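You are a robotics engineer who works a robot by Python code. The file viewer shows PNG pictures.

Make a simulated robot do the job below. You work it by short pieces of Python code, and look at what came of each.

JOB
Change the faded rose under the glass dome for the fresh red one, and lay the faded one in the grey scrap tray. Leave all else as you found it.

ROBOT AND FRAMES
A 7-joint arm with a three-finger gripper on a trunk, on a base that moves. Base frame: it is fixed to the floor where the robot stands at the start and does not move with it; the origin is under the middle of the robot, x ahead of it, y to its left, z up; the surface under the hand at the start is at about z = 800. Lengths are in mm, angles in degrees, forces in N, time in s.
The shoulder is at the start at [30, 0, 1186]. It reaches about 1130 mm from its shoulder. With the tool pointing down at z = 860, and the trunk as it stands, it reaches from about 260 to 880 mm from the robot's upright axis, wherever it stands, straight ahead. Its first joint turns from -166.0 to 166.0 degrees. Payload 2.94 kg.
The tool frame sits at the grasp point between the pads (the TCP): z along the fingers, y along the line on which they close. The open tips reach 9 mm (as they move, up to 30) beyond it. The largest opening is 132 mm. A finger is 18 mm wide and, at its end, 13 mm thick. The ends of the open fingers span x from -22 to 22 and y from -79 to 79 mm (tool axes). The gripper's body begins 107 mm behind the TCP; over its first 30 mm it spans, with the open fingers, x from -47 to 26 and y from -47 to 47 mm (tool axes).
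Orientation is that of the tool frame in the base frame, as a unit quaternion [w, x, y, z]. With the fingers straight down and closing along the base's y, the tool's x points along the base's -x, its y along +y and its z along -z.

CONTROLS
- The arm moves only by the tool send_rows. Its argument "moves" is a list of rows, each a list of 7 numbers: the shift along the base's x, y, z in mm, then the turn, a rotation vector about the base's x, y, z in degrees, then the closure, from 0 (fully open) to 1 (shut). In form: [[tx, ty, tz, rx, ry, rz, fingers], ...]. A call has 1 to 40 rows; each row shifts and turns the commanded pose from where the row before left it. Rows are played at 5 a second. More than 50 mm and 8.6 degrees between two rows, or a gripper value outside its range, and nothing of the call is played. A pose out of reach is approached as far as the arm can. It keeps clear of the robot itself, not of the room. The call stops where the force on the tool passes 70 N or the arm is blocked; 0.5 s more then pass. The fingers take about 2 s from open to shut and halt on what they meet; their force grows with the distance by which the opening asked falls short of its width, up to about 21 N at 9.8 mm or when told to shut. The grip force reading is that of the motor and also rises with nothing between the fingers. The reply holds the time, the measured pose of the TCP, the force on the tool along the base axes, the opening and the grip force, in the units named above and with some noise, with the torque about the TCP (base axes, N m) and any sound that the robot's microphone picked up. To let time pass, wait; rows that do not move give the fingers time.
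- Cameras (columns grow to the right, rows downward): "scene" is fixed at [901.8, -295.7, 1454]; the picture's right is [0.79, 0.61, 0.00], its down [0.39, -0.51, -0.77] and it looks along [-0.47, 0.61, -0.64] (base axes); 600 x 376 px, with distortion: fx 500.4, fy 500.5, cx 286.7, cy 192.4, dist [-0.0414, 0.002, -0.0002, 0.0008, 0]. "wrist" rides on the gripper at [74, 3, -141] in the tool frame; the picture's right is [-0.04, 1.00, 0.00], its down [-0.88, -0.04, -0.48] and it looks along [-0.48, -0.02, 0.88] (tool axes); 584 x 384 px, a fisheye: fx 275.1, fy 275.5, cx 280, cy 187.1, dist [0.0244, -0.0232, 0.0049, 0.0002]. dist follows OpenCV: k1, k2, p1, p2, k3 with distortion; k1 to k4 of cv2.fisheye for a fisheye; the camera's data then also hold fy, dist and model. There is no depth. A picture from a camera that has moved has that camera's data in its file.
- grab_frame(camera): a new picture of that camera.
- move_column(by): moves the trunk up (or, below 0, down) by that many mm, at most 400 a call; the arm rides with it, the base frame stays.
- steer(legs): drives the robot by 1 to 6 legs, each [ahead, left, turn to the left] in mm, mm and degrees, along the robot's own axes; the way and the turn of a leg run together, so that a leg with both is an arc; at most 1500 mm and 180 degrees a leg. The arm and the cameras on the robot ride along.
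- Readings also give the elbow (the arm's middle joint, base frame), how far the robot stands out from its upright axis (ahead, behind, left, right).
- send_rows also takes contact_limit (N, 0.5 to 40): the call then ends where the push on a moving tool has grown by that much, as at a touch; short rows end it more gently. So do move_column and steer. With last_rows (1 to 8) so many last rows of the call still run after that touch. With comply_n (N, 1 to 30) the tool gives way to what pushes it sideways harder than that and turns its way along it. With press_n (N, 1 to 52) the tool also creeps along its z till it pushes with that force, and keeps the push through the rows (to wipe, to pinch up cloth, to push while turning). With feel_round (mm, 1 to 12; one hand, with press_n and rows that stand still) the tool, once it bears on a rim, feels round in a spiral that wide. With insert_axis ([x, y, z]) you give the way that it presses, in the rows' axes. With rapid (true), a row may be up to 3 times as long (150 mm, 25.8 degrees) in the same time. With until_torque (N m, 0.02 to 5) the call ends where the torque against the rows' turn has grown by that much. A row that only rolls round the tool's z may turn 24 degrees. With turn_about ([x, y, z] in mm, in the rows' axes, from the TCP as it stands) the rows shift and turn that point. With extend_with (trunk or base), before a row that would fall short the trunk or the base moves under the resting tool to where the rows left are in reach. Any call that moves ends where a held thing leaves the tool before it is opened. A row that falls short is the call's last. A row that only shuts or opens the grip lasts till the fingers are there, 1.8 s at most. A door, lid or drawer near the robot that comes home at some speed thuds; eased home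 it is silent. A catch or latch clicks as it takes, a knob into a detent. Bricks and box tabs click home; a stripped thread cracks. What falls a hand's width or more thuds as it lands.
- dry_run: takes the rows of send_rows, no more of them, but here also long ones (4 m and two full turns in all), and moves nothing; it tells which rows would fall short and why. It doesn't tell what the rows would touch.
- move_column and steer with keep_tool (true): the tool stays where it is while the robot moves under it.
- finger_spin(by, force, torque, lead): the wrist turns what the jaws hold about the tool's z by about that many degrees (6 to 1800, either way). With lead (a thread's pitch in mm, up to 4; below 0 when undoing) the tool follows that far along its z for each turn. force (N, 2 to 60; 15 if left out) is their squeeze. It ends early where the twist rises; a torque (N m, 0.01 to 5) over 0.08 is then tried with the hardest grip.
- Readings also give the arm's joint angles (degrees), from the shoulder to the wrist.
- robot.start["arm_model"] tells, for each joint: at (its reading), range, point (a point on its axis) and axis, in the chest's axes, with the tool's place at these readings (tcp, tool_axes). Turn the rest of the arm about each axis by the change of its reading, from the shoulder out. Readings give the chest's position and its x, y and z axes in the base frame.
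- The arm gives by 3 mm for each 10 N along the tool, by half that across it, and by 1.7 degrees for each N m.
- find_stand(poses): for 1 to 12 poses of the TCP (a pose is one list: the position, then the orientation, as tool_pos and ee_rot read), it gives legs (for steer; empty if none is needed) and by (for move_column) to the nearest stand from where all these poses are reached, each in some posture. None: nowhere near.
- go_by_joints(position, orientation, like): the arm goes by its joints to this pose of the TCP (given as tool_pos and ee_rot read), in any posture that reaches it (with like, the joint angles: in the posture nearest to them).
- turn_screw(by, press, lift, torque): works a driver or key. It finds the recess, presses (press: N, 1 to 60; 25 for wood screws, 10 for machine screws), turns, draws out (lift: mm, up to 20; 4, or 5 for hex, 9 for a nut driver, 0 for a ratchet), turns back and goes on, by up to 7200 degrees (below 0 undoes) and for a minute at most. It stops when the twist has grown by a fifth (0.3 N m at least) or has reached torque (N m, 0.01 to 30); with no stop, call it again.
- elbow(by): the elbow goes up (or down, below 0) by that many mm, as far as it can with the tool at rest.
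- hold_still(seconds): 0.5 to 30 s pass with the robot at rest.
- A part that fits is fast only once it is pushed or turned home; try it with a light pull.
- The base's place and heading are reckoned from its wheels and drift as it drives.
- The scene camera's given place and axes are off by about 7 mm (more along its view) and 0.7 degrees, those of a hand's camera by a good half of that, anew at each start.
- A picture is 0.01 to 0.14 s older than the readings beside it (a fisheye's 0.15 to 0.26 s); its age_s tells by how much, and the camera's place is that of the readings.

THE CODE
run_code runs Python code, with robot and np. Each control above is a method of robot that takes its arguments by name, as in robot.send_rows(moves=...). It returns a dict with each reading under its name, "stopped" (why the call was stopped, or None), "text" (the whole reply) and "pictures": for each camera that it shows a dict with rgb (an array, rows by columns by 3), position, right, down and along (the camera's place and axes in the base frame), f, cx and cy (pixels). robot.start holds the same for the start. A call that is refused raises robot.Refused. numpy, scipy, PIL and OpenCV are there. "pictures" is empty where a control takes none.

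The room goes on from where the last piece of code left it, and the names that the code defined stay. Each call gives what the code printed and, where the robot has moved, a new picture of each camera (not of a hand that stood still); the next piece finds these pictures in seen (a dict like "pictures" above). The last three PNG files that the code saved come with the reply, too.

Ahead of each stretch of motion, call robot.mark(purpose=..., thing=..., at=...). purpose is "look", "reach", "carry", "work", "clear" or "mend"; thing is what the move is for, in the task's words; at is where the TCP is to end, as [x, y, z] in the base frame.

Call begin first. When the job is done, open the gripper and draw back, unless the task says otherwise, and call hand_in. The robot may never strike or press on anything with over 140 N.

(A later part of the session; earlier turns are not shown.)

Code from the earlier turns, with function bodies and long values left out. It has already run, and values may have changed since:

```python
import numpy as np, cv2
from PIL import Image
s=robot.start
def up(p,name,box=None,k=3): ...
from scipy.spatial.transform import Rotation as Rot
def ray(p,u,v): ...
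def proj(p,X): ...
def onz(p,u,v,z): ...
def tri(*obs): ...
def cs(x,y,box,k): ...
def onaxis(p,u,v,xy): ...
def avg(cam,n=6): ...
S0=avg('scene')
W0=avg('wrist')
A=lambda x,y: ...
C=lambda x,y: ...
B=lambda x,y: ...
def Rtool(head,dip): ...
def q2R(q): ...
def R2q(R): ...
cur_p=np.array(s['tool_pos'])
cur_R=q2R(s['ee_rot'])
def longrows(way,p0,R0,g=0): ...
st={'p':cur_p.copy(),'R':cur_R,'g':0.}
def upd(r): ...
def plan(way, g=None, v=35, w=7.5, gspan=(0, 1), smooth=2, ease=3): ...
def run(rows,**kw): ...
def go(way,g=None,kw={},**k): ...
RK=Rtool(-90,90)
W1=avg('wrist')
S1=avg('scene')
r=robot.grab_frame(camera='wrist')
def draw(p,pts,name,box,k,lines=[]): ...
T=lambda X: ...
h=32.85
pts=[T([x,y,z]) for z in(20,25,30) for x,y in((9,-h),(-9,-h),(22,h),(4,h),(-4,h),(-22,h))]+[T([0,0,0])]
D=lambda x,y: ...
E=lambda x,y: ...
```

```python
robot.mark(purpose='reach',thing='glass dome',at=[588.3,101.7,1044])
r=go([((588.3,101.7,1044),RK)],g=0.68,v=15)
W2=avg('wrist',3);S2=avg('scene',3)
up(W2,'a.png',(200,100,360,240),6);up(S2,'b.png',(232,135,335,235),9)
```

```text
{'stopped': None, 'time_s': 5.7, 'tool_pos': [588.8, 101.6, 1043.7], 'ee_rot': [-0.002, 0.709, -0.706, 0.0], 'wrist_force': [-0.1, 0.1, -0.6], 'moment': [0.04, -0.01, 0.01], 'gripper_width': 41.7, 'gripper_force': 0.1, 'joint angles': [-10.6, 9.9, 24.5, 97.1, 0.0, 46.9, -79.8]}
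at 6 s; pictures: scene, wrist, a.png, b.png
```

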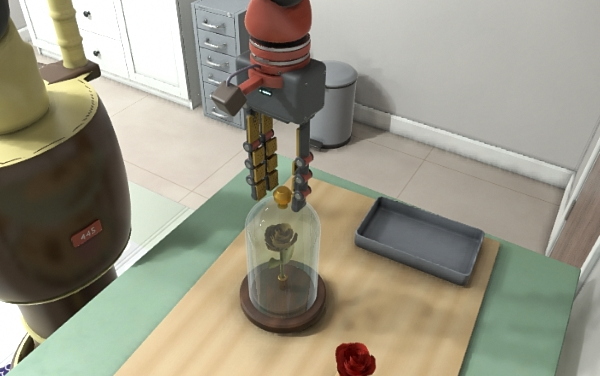

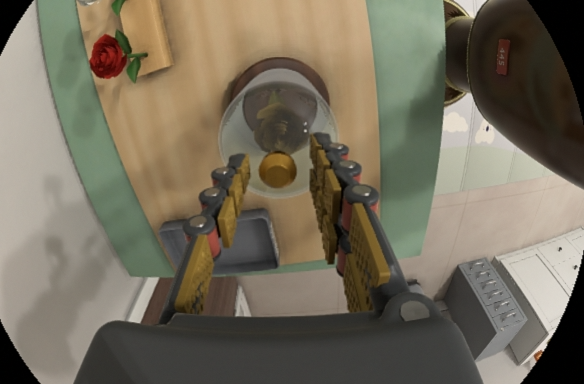

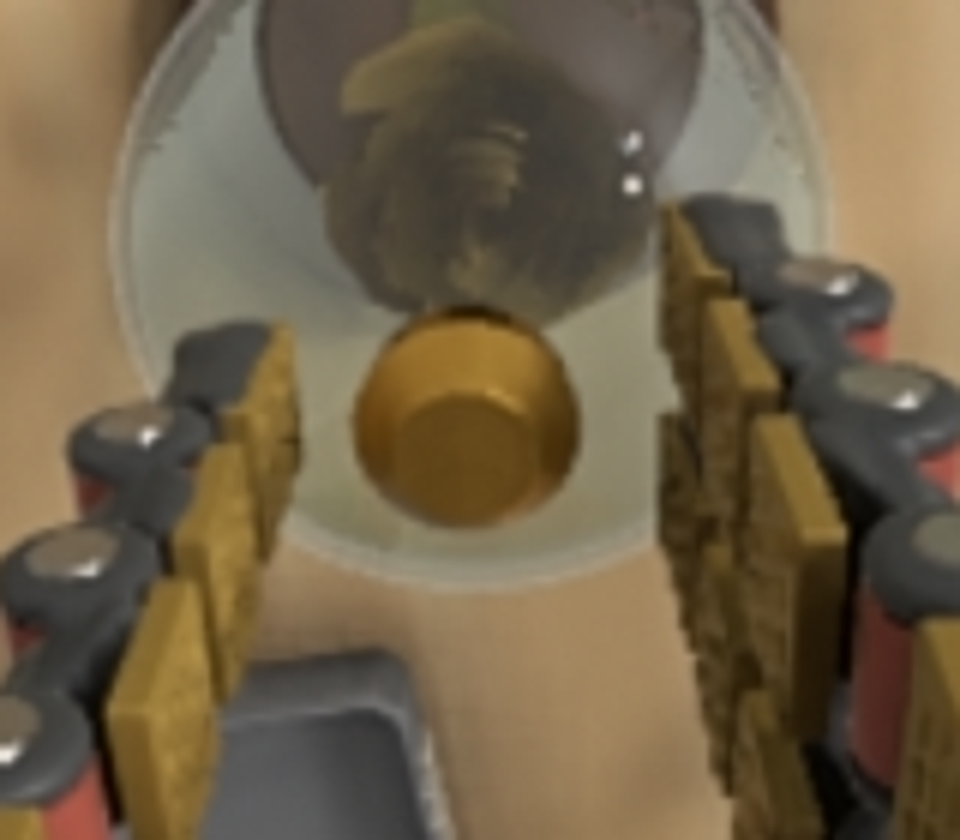

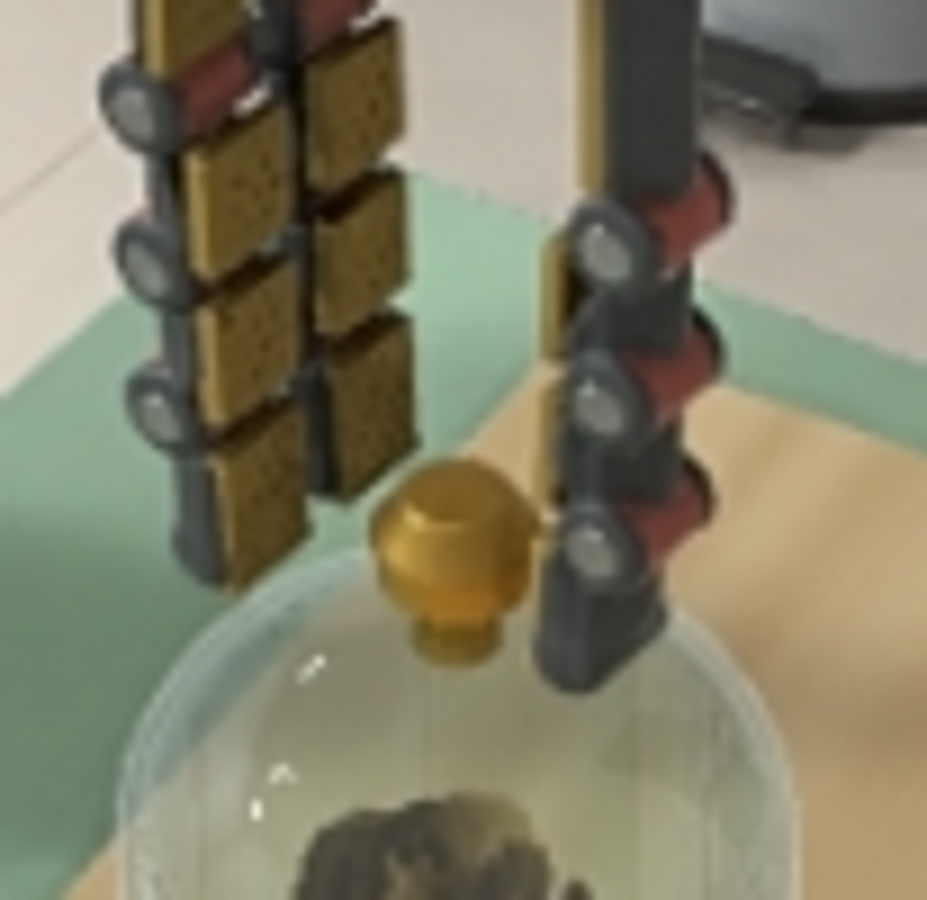

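```python
D=lambda x,y:cs(x,y,(200,100),6)
X,e=tri((W2,*D(467,416)),(S1,*E(376,686)));print(X,e,st['R'].inv().apply(X-st['p']))
r=run([[0,0,0,0,0,0,1.],[0,0,0,0,0,0,1.],[0,0,0,0,0,0,1.]])
print(r['text'])
P_knob=st['p'].copy();R_knob=st['R']
W3=avg('wrist',3);S3=avg('scene',3)
up(W3,'a.png',(200,100,360,240),6);up(S3,'b.png',(232,135,335,235),9)
```

```text
[ 591.8   97.5 1031.9] [0.1, 0.1] [ 4.14596537 -2.94916509 11.79675364]
{'stopped': None, 'time_s': 7.0, 'tool_pos': [589.2, 102.0, 1043.8], 'ee_rot': [0.0, 0.71, -0.705, -0.001], 'wrist_force': [1.2, 0.2, 0.4], 'moment': [-0.03, -0.02, 0.04], 'gripper_width': 25.0, 'gripper_force': 20.9, 'joint angles': [-10.7, 10.0, 24.5, 97.0, -0.1, 47.1, -79.6]}
time_s: 7.0
tool_pos: [589.2, 102.0, 1043.8]
ee_rot: [0.0, 0.71, -0.705, -0.001]
wrist_force: [1.2, 0.2, 0.4]
mean force: [0.5, -0.09, 0.4]
moment: [-0.03, -0.02, 0.04]
gripper_width: 25.0
gripper_force: 20.9
joint angles: [-10.7, 10.0, 24.5, 97.0, -0.1, 47.1, -79.6]
elbow: [226.4, 35.1, 1565.7]
joints allow a turn about the tool's z of: [250.0, -90.0]
trunk travel left (down, up): [-250.0, 290.0]
robot x, y, heading: [1.9, 0.6, 0.0]
stands out: [648.0, 269.0, 275.0, 270.0]
chest position: [28.7, 2.1, 1186.6]
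chest axes: [[0.9997, -0.0001, -0.0242], [0.0, 1.0, -0.0016], [0.0242, 0.0016, 0.9997]]
at 7 s; pictures: scene, wrist, a.png, b.png
```

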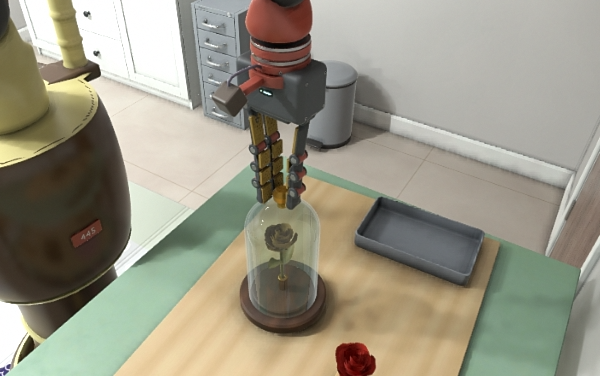

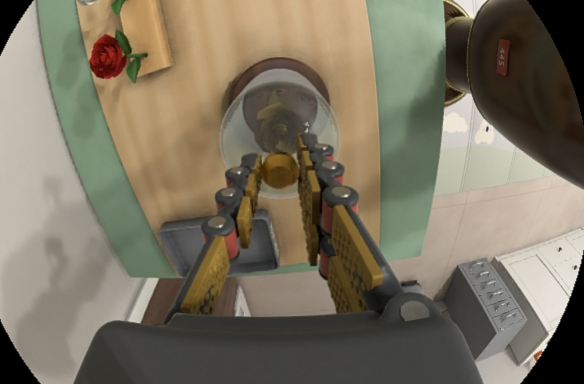

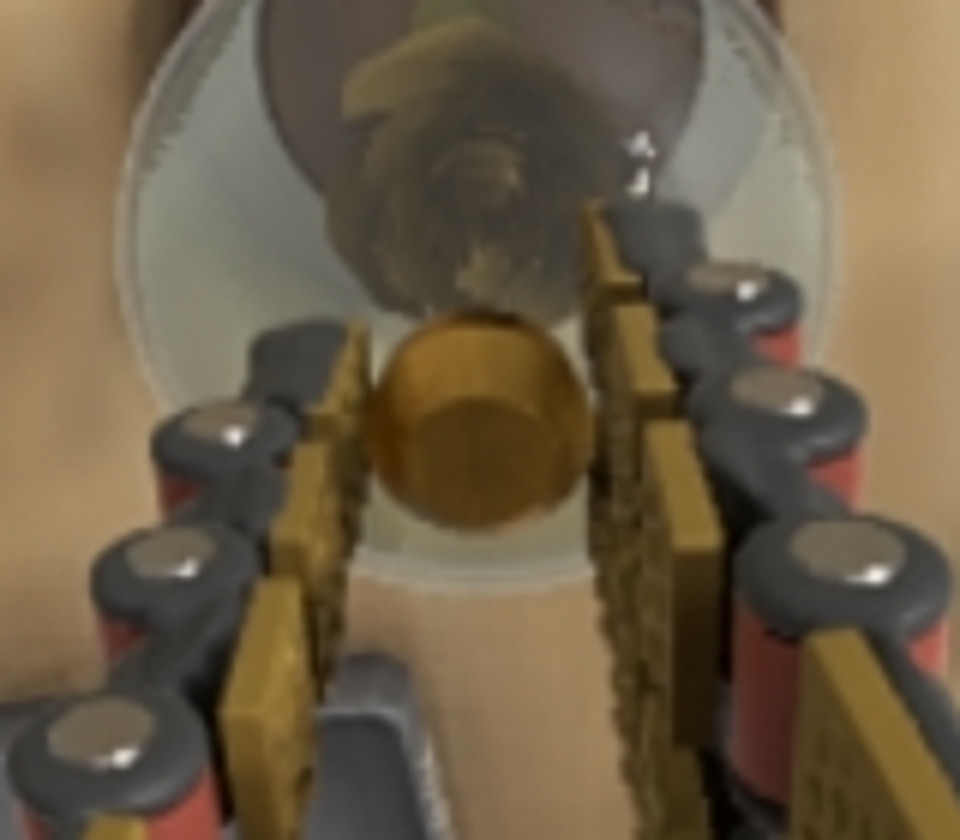

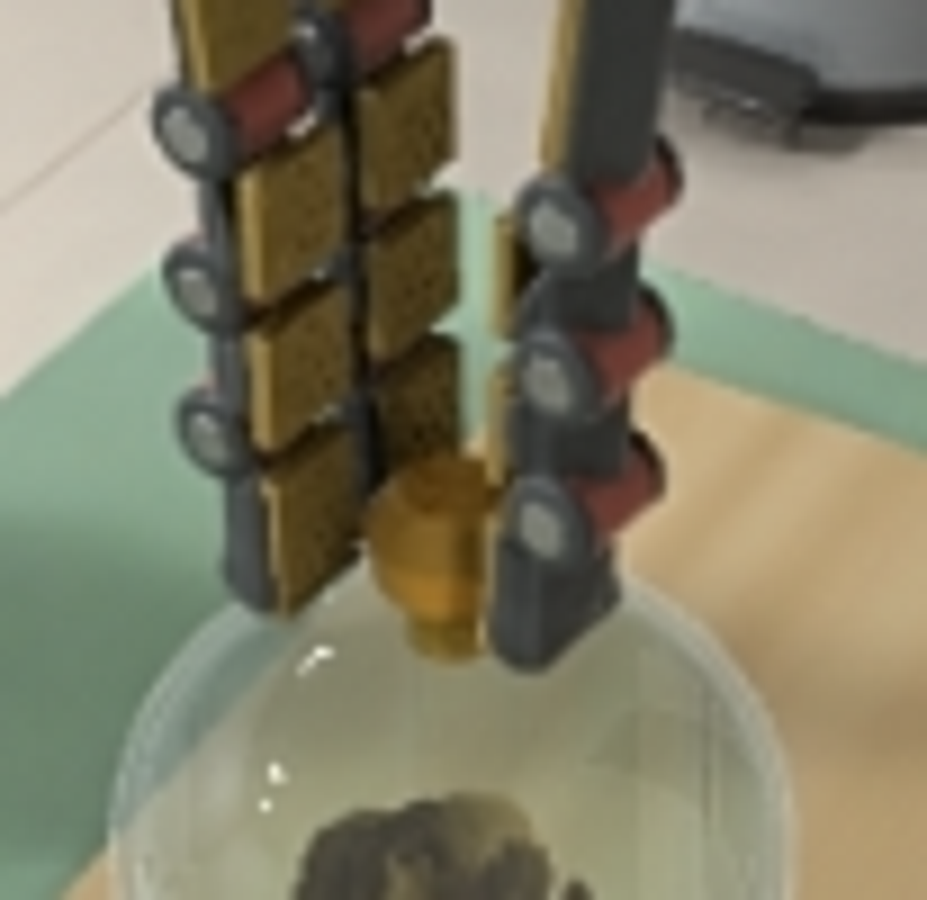

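```python
robot.mark(purpose='carry',thing='glass dome',at=[589,102,1210])
dz=[2,5,9,14,20,24,24,24,20,14,7,3,0,0]
r=run([[0,0,d,0,0,0,1.] for d in dz]);print(r['text'])
W4=avg('wrist',3);S4=avg('scene',3)
up(W4,'a.png',(200,50,360,210),6);up(S4,'b.png',(200,50,360,340),4)
```

```text
{'stopped': None, 'time_s': 9.9, 'tool_pos': [590.7, 100.9, 1210.9], 'ee_rot': [0.001, 0.71, -0.705, -0.001], 'wrist_force': [-0.8, -0.2, -3.0], 'moment': [0.0, 0.0, -0.02], 'gripper_width': 25.0, 'gripper_force': 20.8, 'joint angles': [-10.6, 4.6, 15.7, 91.3, -0.1, 67.1, -79.7]}
time_s: 9.9
tool_pos: [590.7, 100.9, 1210.9]
ee_rot: [0.001, 0.71, -0.705, -0.001]
wrist_force: [-0.8, -0.2, -3.0]
mean force: [-0.19, 0.12, -3.76]
moment: [0.0, 0.0, -0.02]
gripper_width: 25.0
gripper_force: 20.8
joint angles: [-10.6, 4.6, 15.7, 91.3, -0.1, 67.1, -79.7]
elbow: [162.8, 25.0, 1602.8]
joints allow a turn about the tool's z of: [250.0, -90.0]
trunk travel left (down, up): [-250.0, 290.0]
robot x, y, heading: [1.9, 0.6, 0.0]
stands out: [642.0, 269.0, 275.0, 270.0]
chest position: [28.6, 2.1, 1186.6]
chest axes: [[0.9997, 0.0, -0.0241], [0.0, 1.0, -0.0016], [0.0241, 0.0016, 0.9997]]
at 10 s; pictures: scene, wrist, a.png, b.png
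```

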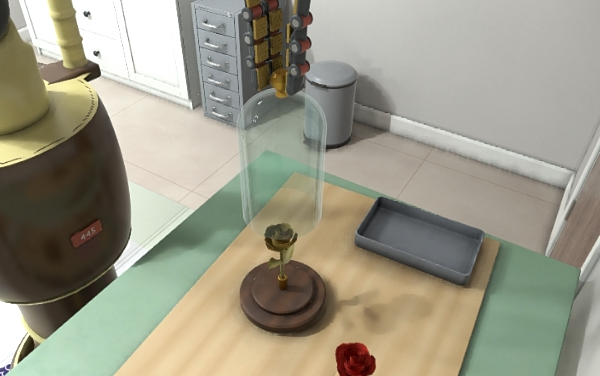

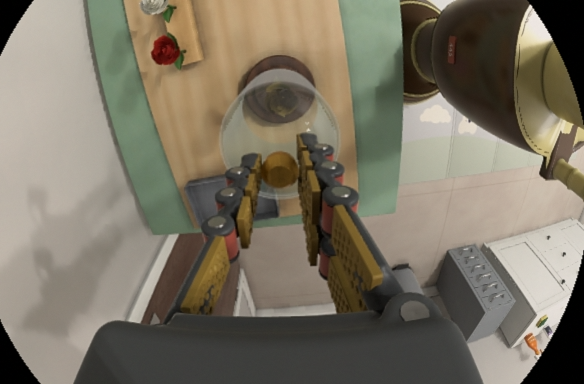

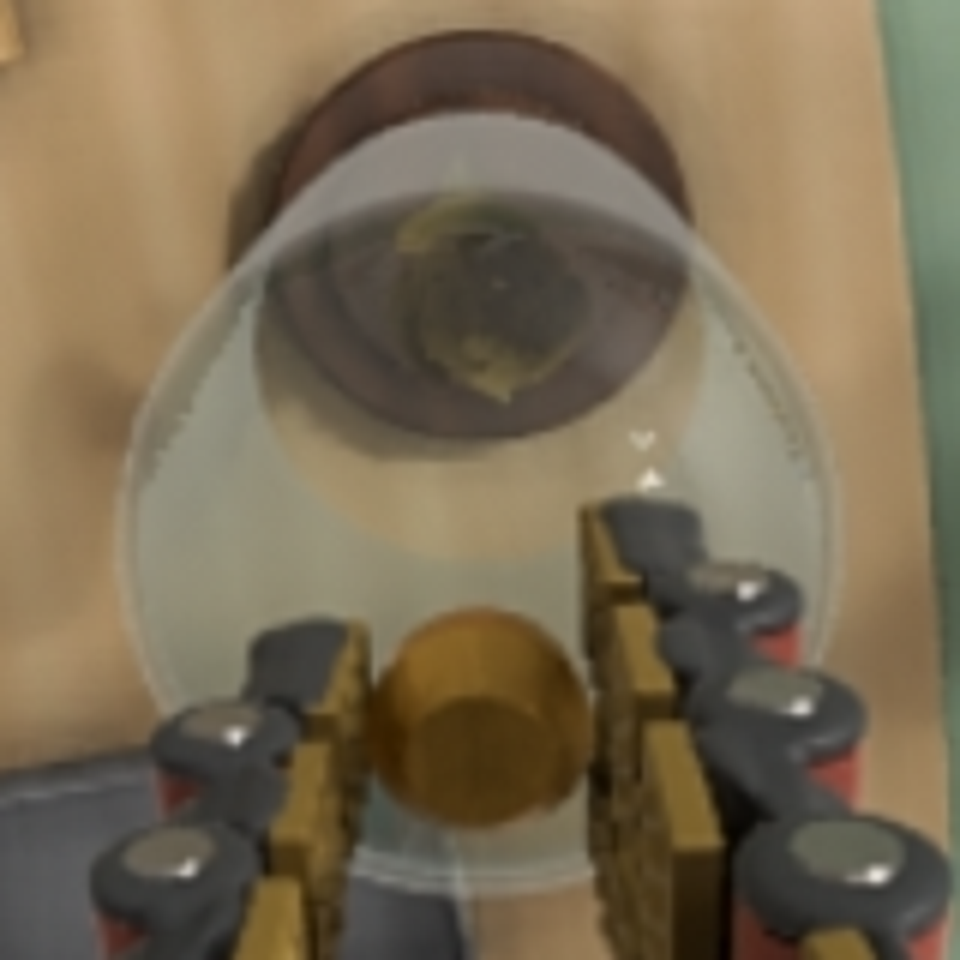

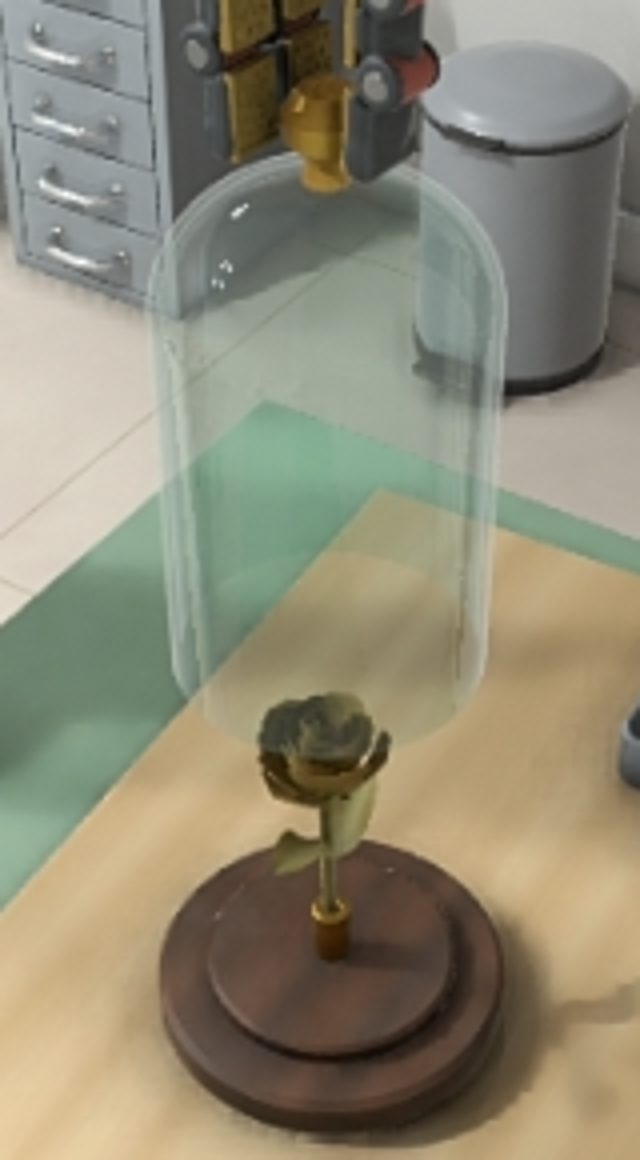

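```python
robot.mark(purpose='carry',thing='glass dome',at=[585,-72,1026])
r=go([((585,-72,1212),RK),((585,-72,1036),RK)],v=28,ease=4)
r=run([[0,0,-2.5,0,0,0,1.]]*9,contact_limit=2.5);print(r['text'])
```

```text
{'stopped': None, 'time_s': 13.5, 'tool_pos': [584.4, -72.4, 1036.1], 'ee_rot': [0.0, -0.706, 0.708, 0.0], 'wrist_force': [0.7, 1.3, -4.0], 'moment': [0.02, 0.03, -0.01], 'gripper_width': 25.0, 'gripper_force': 20.8, 'joint angles': [7.9, 8.7, 26.2, 98.0, 0.4, 45.6, -98.0]}
{'stopped': "stopped in row 6: the force on the tool changed by as much as was asked; the commanded pose now lies on the row's line, as far along as the tool got", 'time_s': 15.3, 'tool_pos': [584.7, -71.8, 1023.6], 'ee_rot': [0.002, -0.706, 0.708, -0.002], 'wrist_force': [1.0, -1.0, 1.0], 'moment': [-0.03, -0.06, 0.02], 'gripper_width': 25.0, 'gripper_force': 21.0, 'joint angles': [7.9, 9.3, 26.8, 98.1, 0.4, 44.2, -98.0]}
time_s: 15.3
tool_pos: [584.7, -71.8, 1023.6]
ee_rot: [0.002, -0.706, 0.708, -0.002]
wrist_force: [1.0, -1.0, 1.0]
moment: [-0.03, -0.06, 0.02]
gripper_width: 25.0
gripper_force: 21.0
joint angles: [7.9, 9.3, 26.8, 98.1, 0.4, 44.2, -98.0]
elbow: [230.7, -29.1, 1562.2]
joints allow a turn about the tool's z of: [270.0, -70.0]
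trunk travel left (down, up): [-250.0, 290.0]
robot x, y, heading: [1.9, 0.6, 0.0]
stands out: [640.0, 269.0, 273.0, 270.0]
chest position: [28.3, 1.6, 1186.7]
chest axes: [[0.9997, 0.0, -0.0241], [0.0, 1.0, -0.0003], [0.0241, 0.0003, 0.9997]]
stopped in row 6: the force on the tool changed by as much as was asked; the commanded pose now lies on the row's line, as far along as the tool got
at 15 s; pictures: scene, wrist
```

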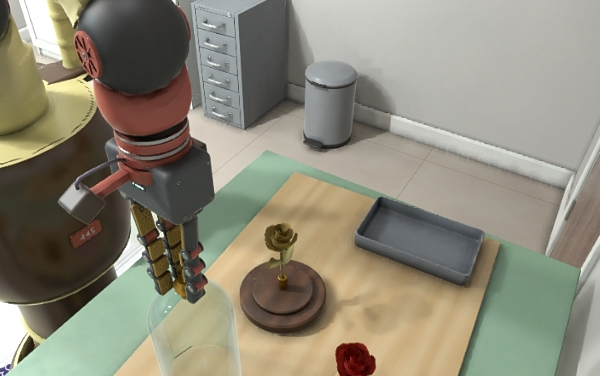

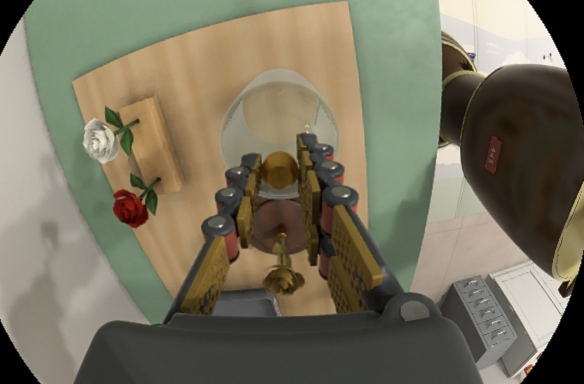

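```python
P_park=st['p'].copy()
W5=avg('wrist',8);S5=avg('scene',8)
up(W5,'a.png',(245,195,325,305),9);up(S5,'b.png',(250,212,320,305),11);up(W5,'c.png',(100,160,190,240),11)
```

```text
at 15 s; pictures: a.png, b.png, c.png
```

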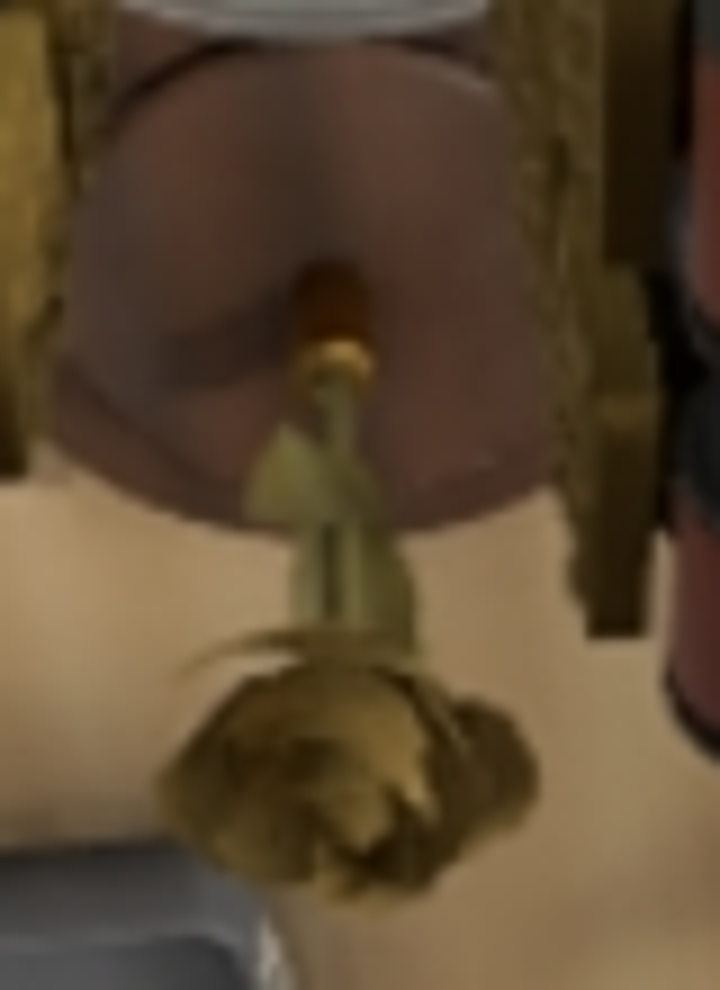

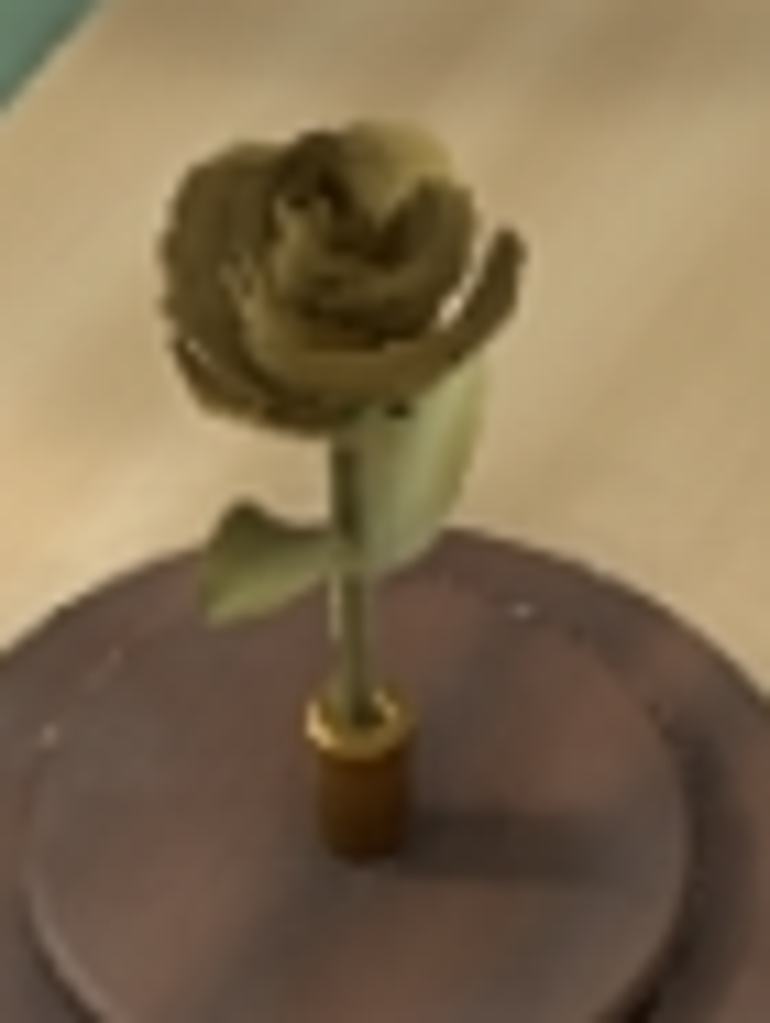

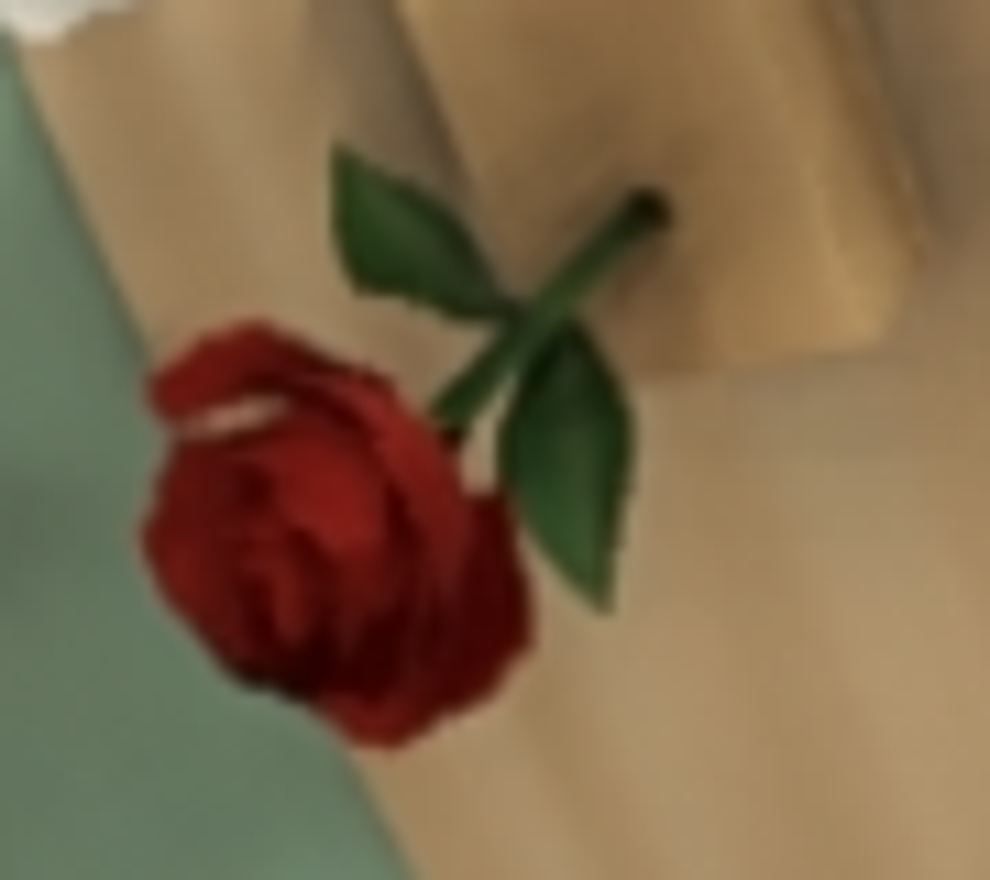

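```python
a5=lambda x,y:cs(x,y,(245,195),9);b5=lambda x,y:cs(x,y,(250,212),11);c5=lambda x,y:cs(x,y,(100,160),11)
a1=lambda x,y:cs(x,y,(70,0),8)
print('holder',tri((S5,*b5(360,718)),(W5,*a5(335,375)),(W0,*C(505,462))),tri((W5,*a5(335,375)),(W0,*C(505,462))))
print('head',tri((S5,*b5(335,270)),(W5,*a5(345,770))))
print('red hole',tri((W5,*c5(648,208)),(W1,*a1(685,442)),(W0,*B(452,325))))
print('red leaf +y tip',tri((W5,*c5(607,612)),(W1,*a1(612,648)),(W0,*B(545,505))))
print('red leaf -y tip',tri((W5,*c5(338,145)),(W1,*a1(485,258))))
print('red head',tri((W5,*c5(335,535)),(W1,*a1(432,455)),(W0,*B(255,715)),(S5,355,360)))
print('white head',onz(W5,101,140,920))
for q in((570,300),(515,320),(440,420)): print(onaxis(W5,*c5(*q),(767,11)))
for q in((350,565),(345,535),(345,440)): print(onaxis(S5,*b5(*q),(587,102)))
RS=Rtool(-90,20)
def tcp_for(stem,R,depth=19): return np.array(stem,float)-R.apply([0,0,depth])
G1=tcp_for((587.5,102.5,896),RS);print(G1)
way=[((585,-72,1090),RK),((586,60,1090),Rtool(-90,65)),((587,180,1020),Rtool(-90,35)),(G1-RS.apply([0,0,75]),RS),(G1,RS),(G1+[0,0,60],RS),((705,341,900),Rtool(-172.5,100)),((705,341,845),Rtool(-172.5,100)),((720,300,930),Rtool(-172.5,90)),((767,120,905),RS),((767,30,875),RS)]
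print(robot.dry_run(moves=longrows(way,st['p'],st['R']))['text'])
```

```text
holder (array([589.1, 103. , 856.7]), [3.1, 2.3, 2.1]) (array([591. , 103.5, 853.4]), [0.4, 0.4])
head (array([588.2,  95.4, 949.7]), [2.8, 2.8])
red hole (array([765.1,  12.7, 830.7]), [0.8, 1.8, 1.1])
red leaf +y tip (array([761.8,  46. , 877.6]), [0.8, 1.2, 1.5])
red leaf -y tip (array([772.3, -23.7, 885.7]), [1.2, 1.2])
red head (array([767.6,  10.3, 918.7]), [2.4, 1.7, 1.8, 2.5])
white head [777.49540938 -79.95153112 920.        ]
(array([766. ,  12.2, 856.7]), 1.6)
(array([768.4,   9.3, 867. ]), -2.2)
(array([768. ,   9.8, 890.2]), -1.5)
(array([586.1, 101.2, 891. ]), 1.2)
(array([585.6, 100.8, 897. ]), 1.8)
(array([585.7, 100.9, 915.7]), 1.7)
[587.5        120.35415979 902.49838272]
every row is in reach
at 15 s; pictures: scene, wrist
```

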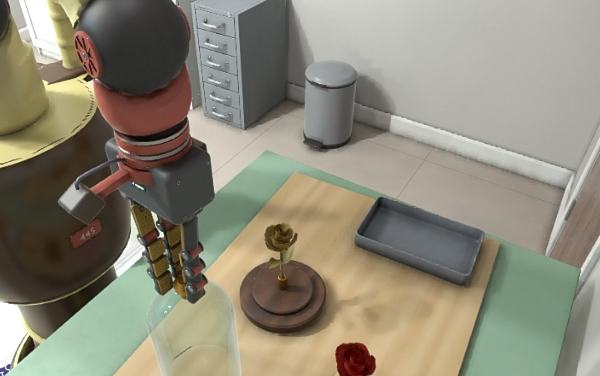

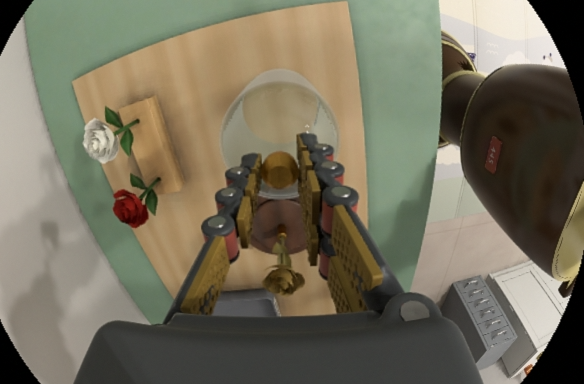

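```python
robot.mark(purpose='clear',thing='glass dome',at=[585,-72,1068])
r=run([[0,0,0,0,0,0,0.66]])
robot.mark(purpose='reach',thing='faded rose',at=[587.5,186,926])
pre=G1-RS.apply([0,0,70])
r=go([((585,-72,1078),RK),((586,120,1055),Rtool(-90,58)),((587,200,985),Rtool(-90,30)),(pre,RS)],v=32,w=6.5)
W6=avg('wrist',5);S6=avg('scene',5)
up(W6,'a.png',(200,40,360,220),6);up(S6,'b.png',(240,170,400,320),6)
```

```text
{'stopped': None, 'time_s': 16.7, 'tool_pos': [582.7, -72.3, 1023.7], 'ee_rot': [0.0, -0.706, 0.709, -0.001], 'wrist_force': [0.9, 0.3, 0.9], 'moment': [0.03, 0.0, 0.02], 'gripper_width': 45.2, 'gripper_force': 0.1, 'joint angles': [7.9, 9.4, 26.9, 98.1, 0.3, 44.1, -97.9]}
{'stopped': None, 'time_s': 20.4, 'tool_pos': [589.6, 187.8, 924.9], 'ee_rot': [0.405, 0.583, -0.575, 0.407], 'wrist_force': [0.1, 0.4, -0.2], 'moment': [-0.03, 0.02, 0.01], 'gripper_width': 45.2, 'gripper_force': 0.0, 'joint angles': [-39.3, 51.9, 24.7, 66.1, -47.6, 94.4, -27.2]}
at 20 s; pictures: scene, wrist, a.png, b.png
```

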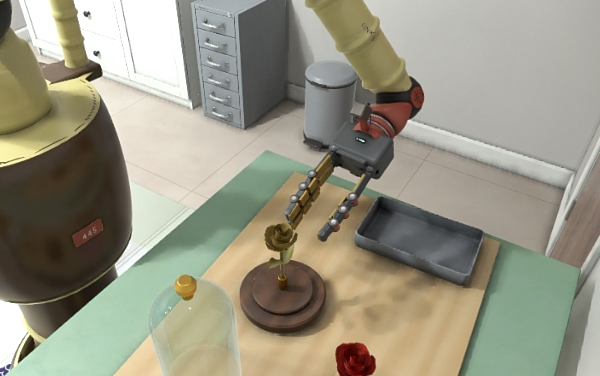

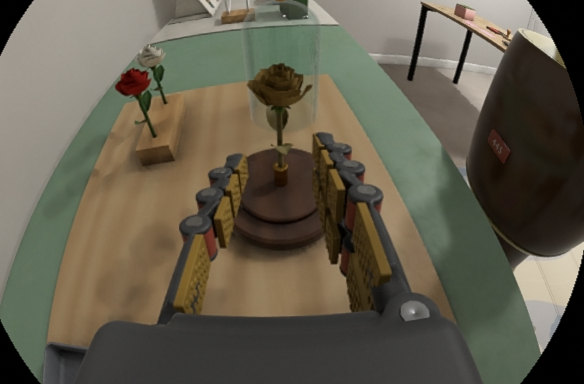

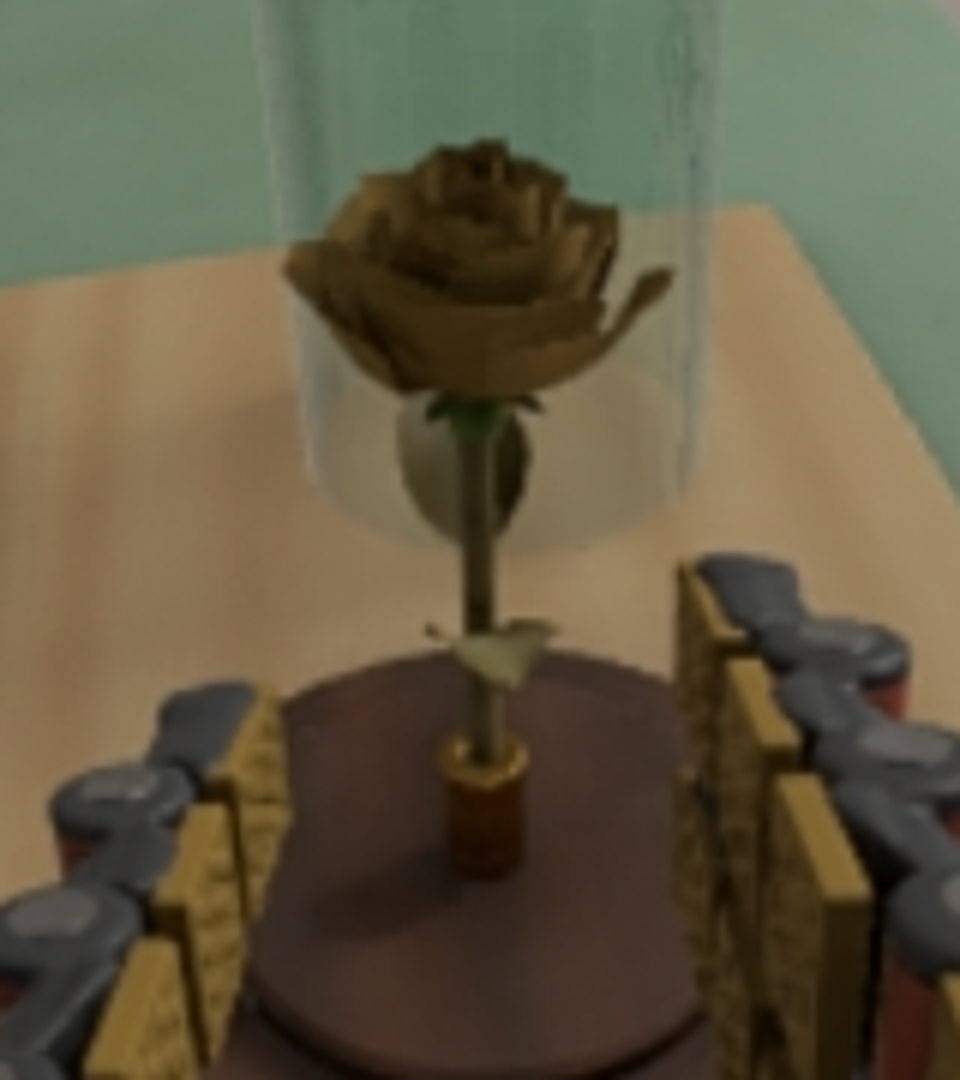

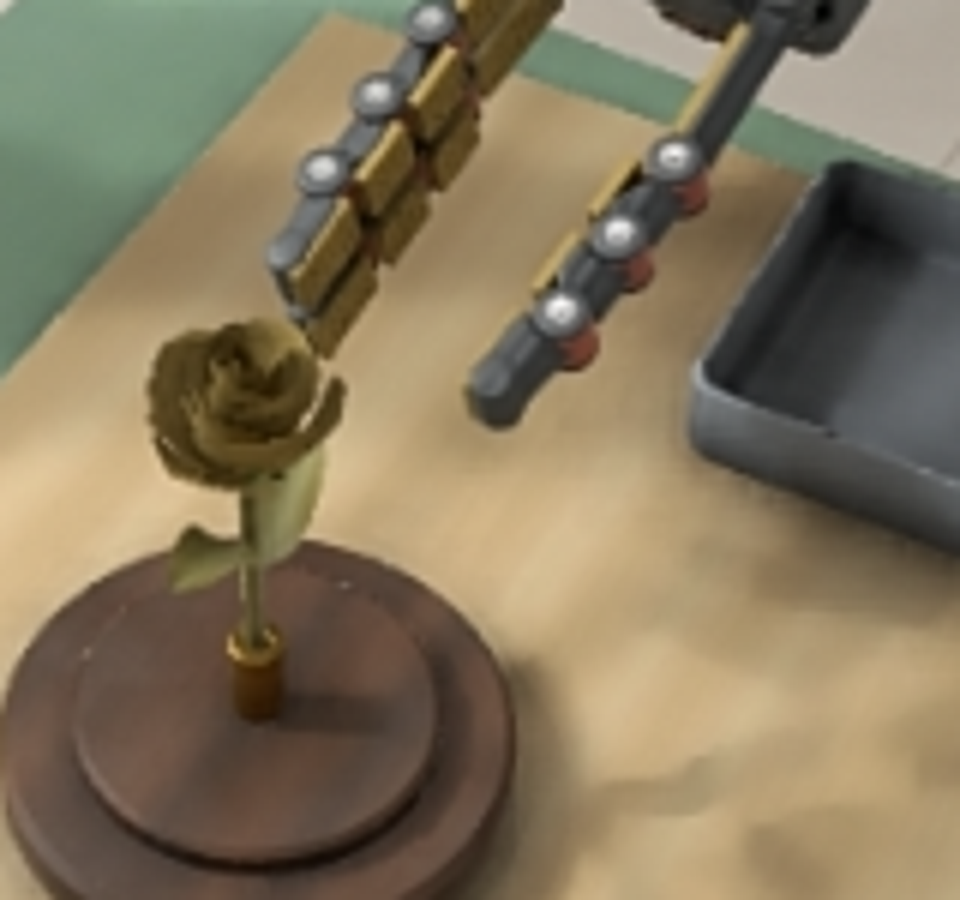

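```python
a6=lambda x,y:cs(x,y,(200,40),6)
print('holder',tri((W6,*a6(484,758)),(W5,*a5(335,375)),(W0,*C(505,462))),tri((W6,*a6(484,758)),(S5,*b5(360,718))),tri((W6,*a6(484,758)),(W5,*a5(335,375))))
for n,q in dict(hold=(484,758),holdL=(439,760),holdR=(529,760),leafA=(485,690),mid=(479,590),midL=(464,590),midR=(495,590),leafB=(478,545),calyx=(474,440),sep=(474,405)).items(): print(n,onaxis(W6,*a6(*q),(588,101)))
pts=[T([x,y,z]) for z in(28,) for x,y in((9,-22.6),(-9,-22.6),(22,22.6),(4,22.6),(-4,22.6),(-22,22.6))]
draw(W6,pts,'a.png',(220,115,340,205),9)
draw(S6,pts,'b.png',(270,190,350,255),12)
```

```text
holder (array([590.4, 102.2, 856.4]), [2.0, 1.1, 2.3]) (array([588.7, 101.9, 859.6]), [1.4, 1.4]) (array([590.2, 100.2, 857.2]), [0.3, 0.3])
hold (array([590. , 101.1, 858. ]), 2.0)
holdL (array([597.2, 101.6, 858.4]), 9.2)
holdR (array([582.7, 101.1, 857.3]), -5.3)
leafA (array([589.3, 101. , 872.7]), 1.3)
mid (array([589.5, 101. , 892.4]), 1.5)
midL (array([591.7, 101.1, 892.6]), 3.7)
midR (array([587.1, 101. , 892.3]), -0.9)
leafB (array([589.3, 101. , 900.7]), 1.3)
calyx (array([589.2, 101. , 918.8]), 1.2)
sep (array([589. , 101. , 924.5]), 1.0)
at 20 s; pictures: a.png, b.png
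```

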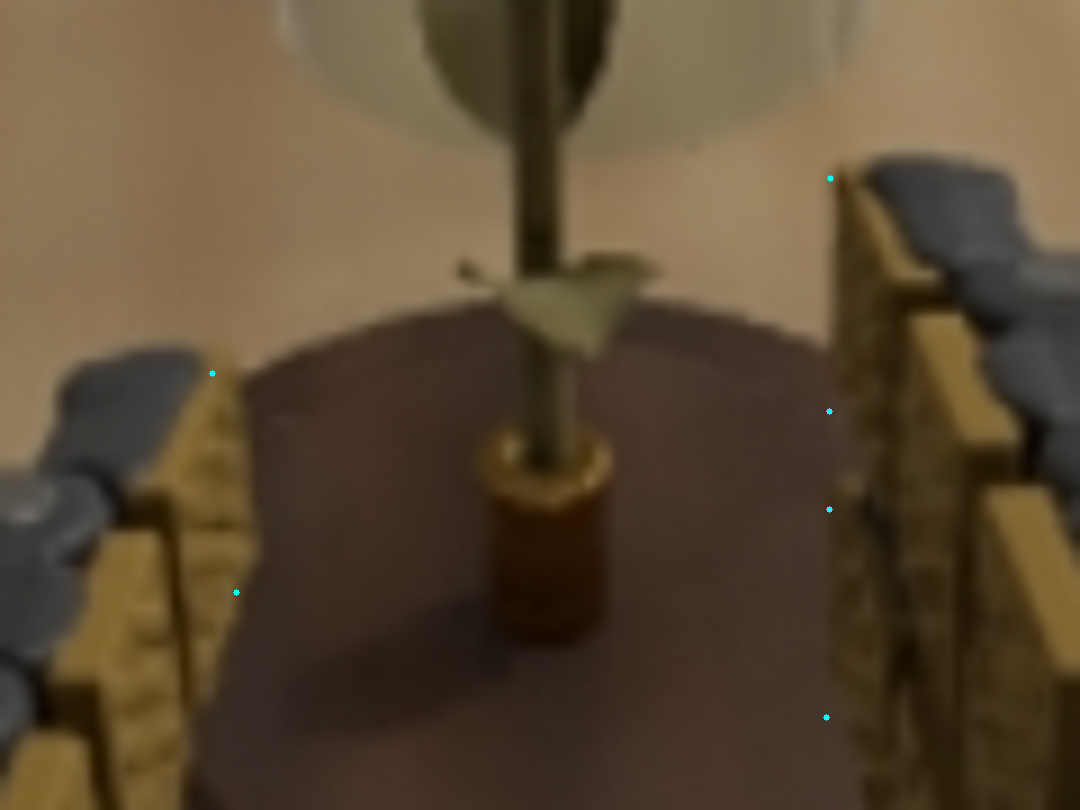

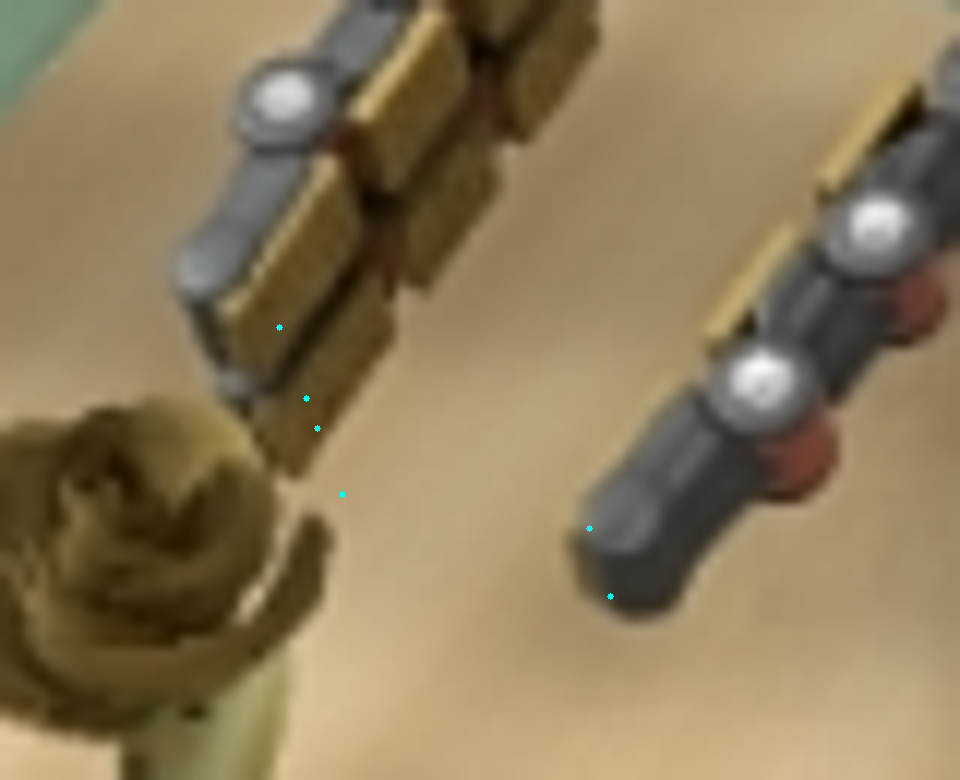

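```python
G1=tcp_for((589.6,101.3,893),RS)
robot.mark(purpose='reach',thing='faded rose',at=[float(x) for x in G1])
r=go([(G1,RS)],g=0.75,v=16)
W7=avg('wrist',5);S7=avg('scene',5)
up(W7,'a.png',(200,40,360,260),5);up(S7,'b.png',(240,190,360,320),8)
```

```text
{'stopped': None, 'time_s': 22.2, 'tool_pos': [588.1, 118.8, 900.9], 'ee_rot': [-0.406, -0.579, 0.58, -0.405], 'wrist_force': [-0.2, 0.3, 0.6], 'moment': [-0.01, 0.02, 0.02], 'gripper_width': 32.6, 'gripper_force': 0.1, 'joint angles': [-34.5, 49.5, 28.3, 70.8, -51.0, 88.8, -24.0]}
at 22 s; pictures: scene, wrist, a.png, b.png
```

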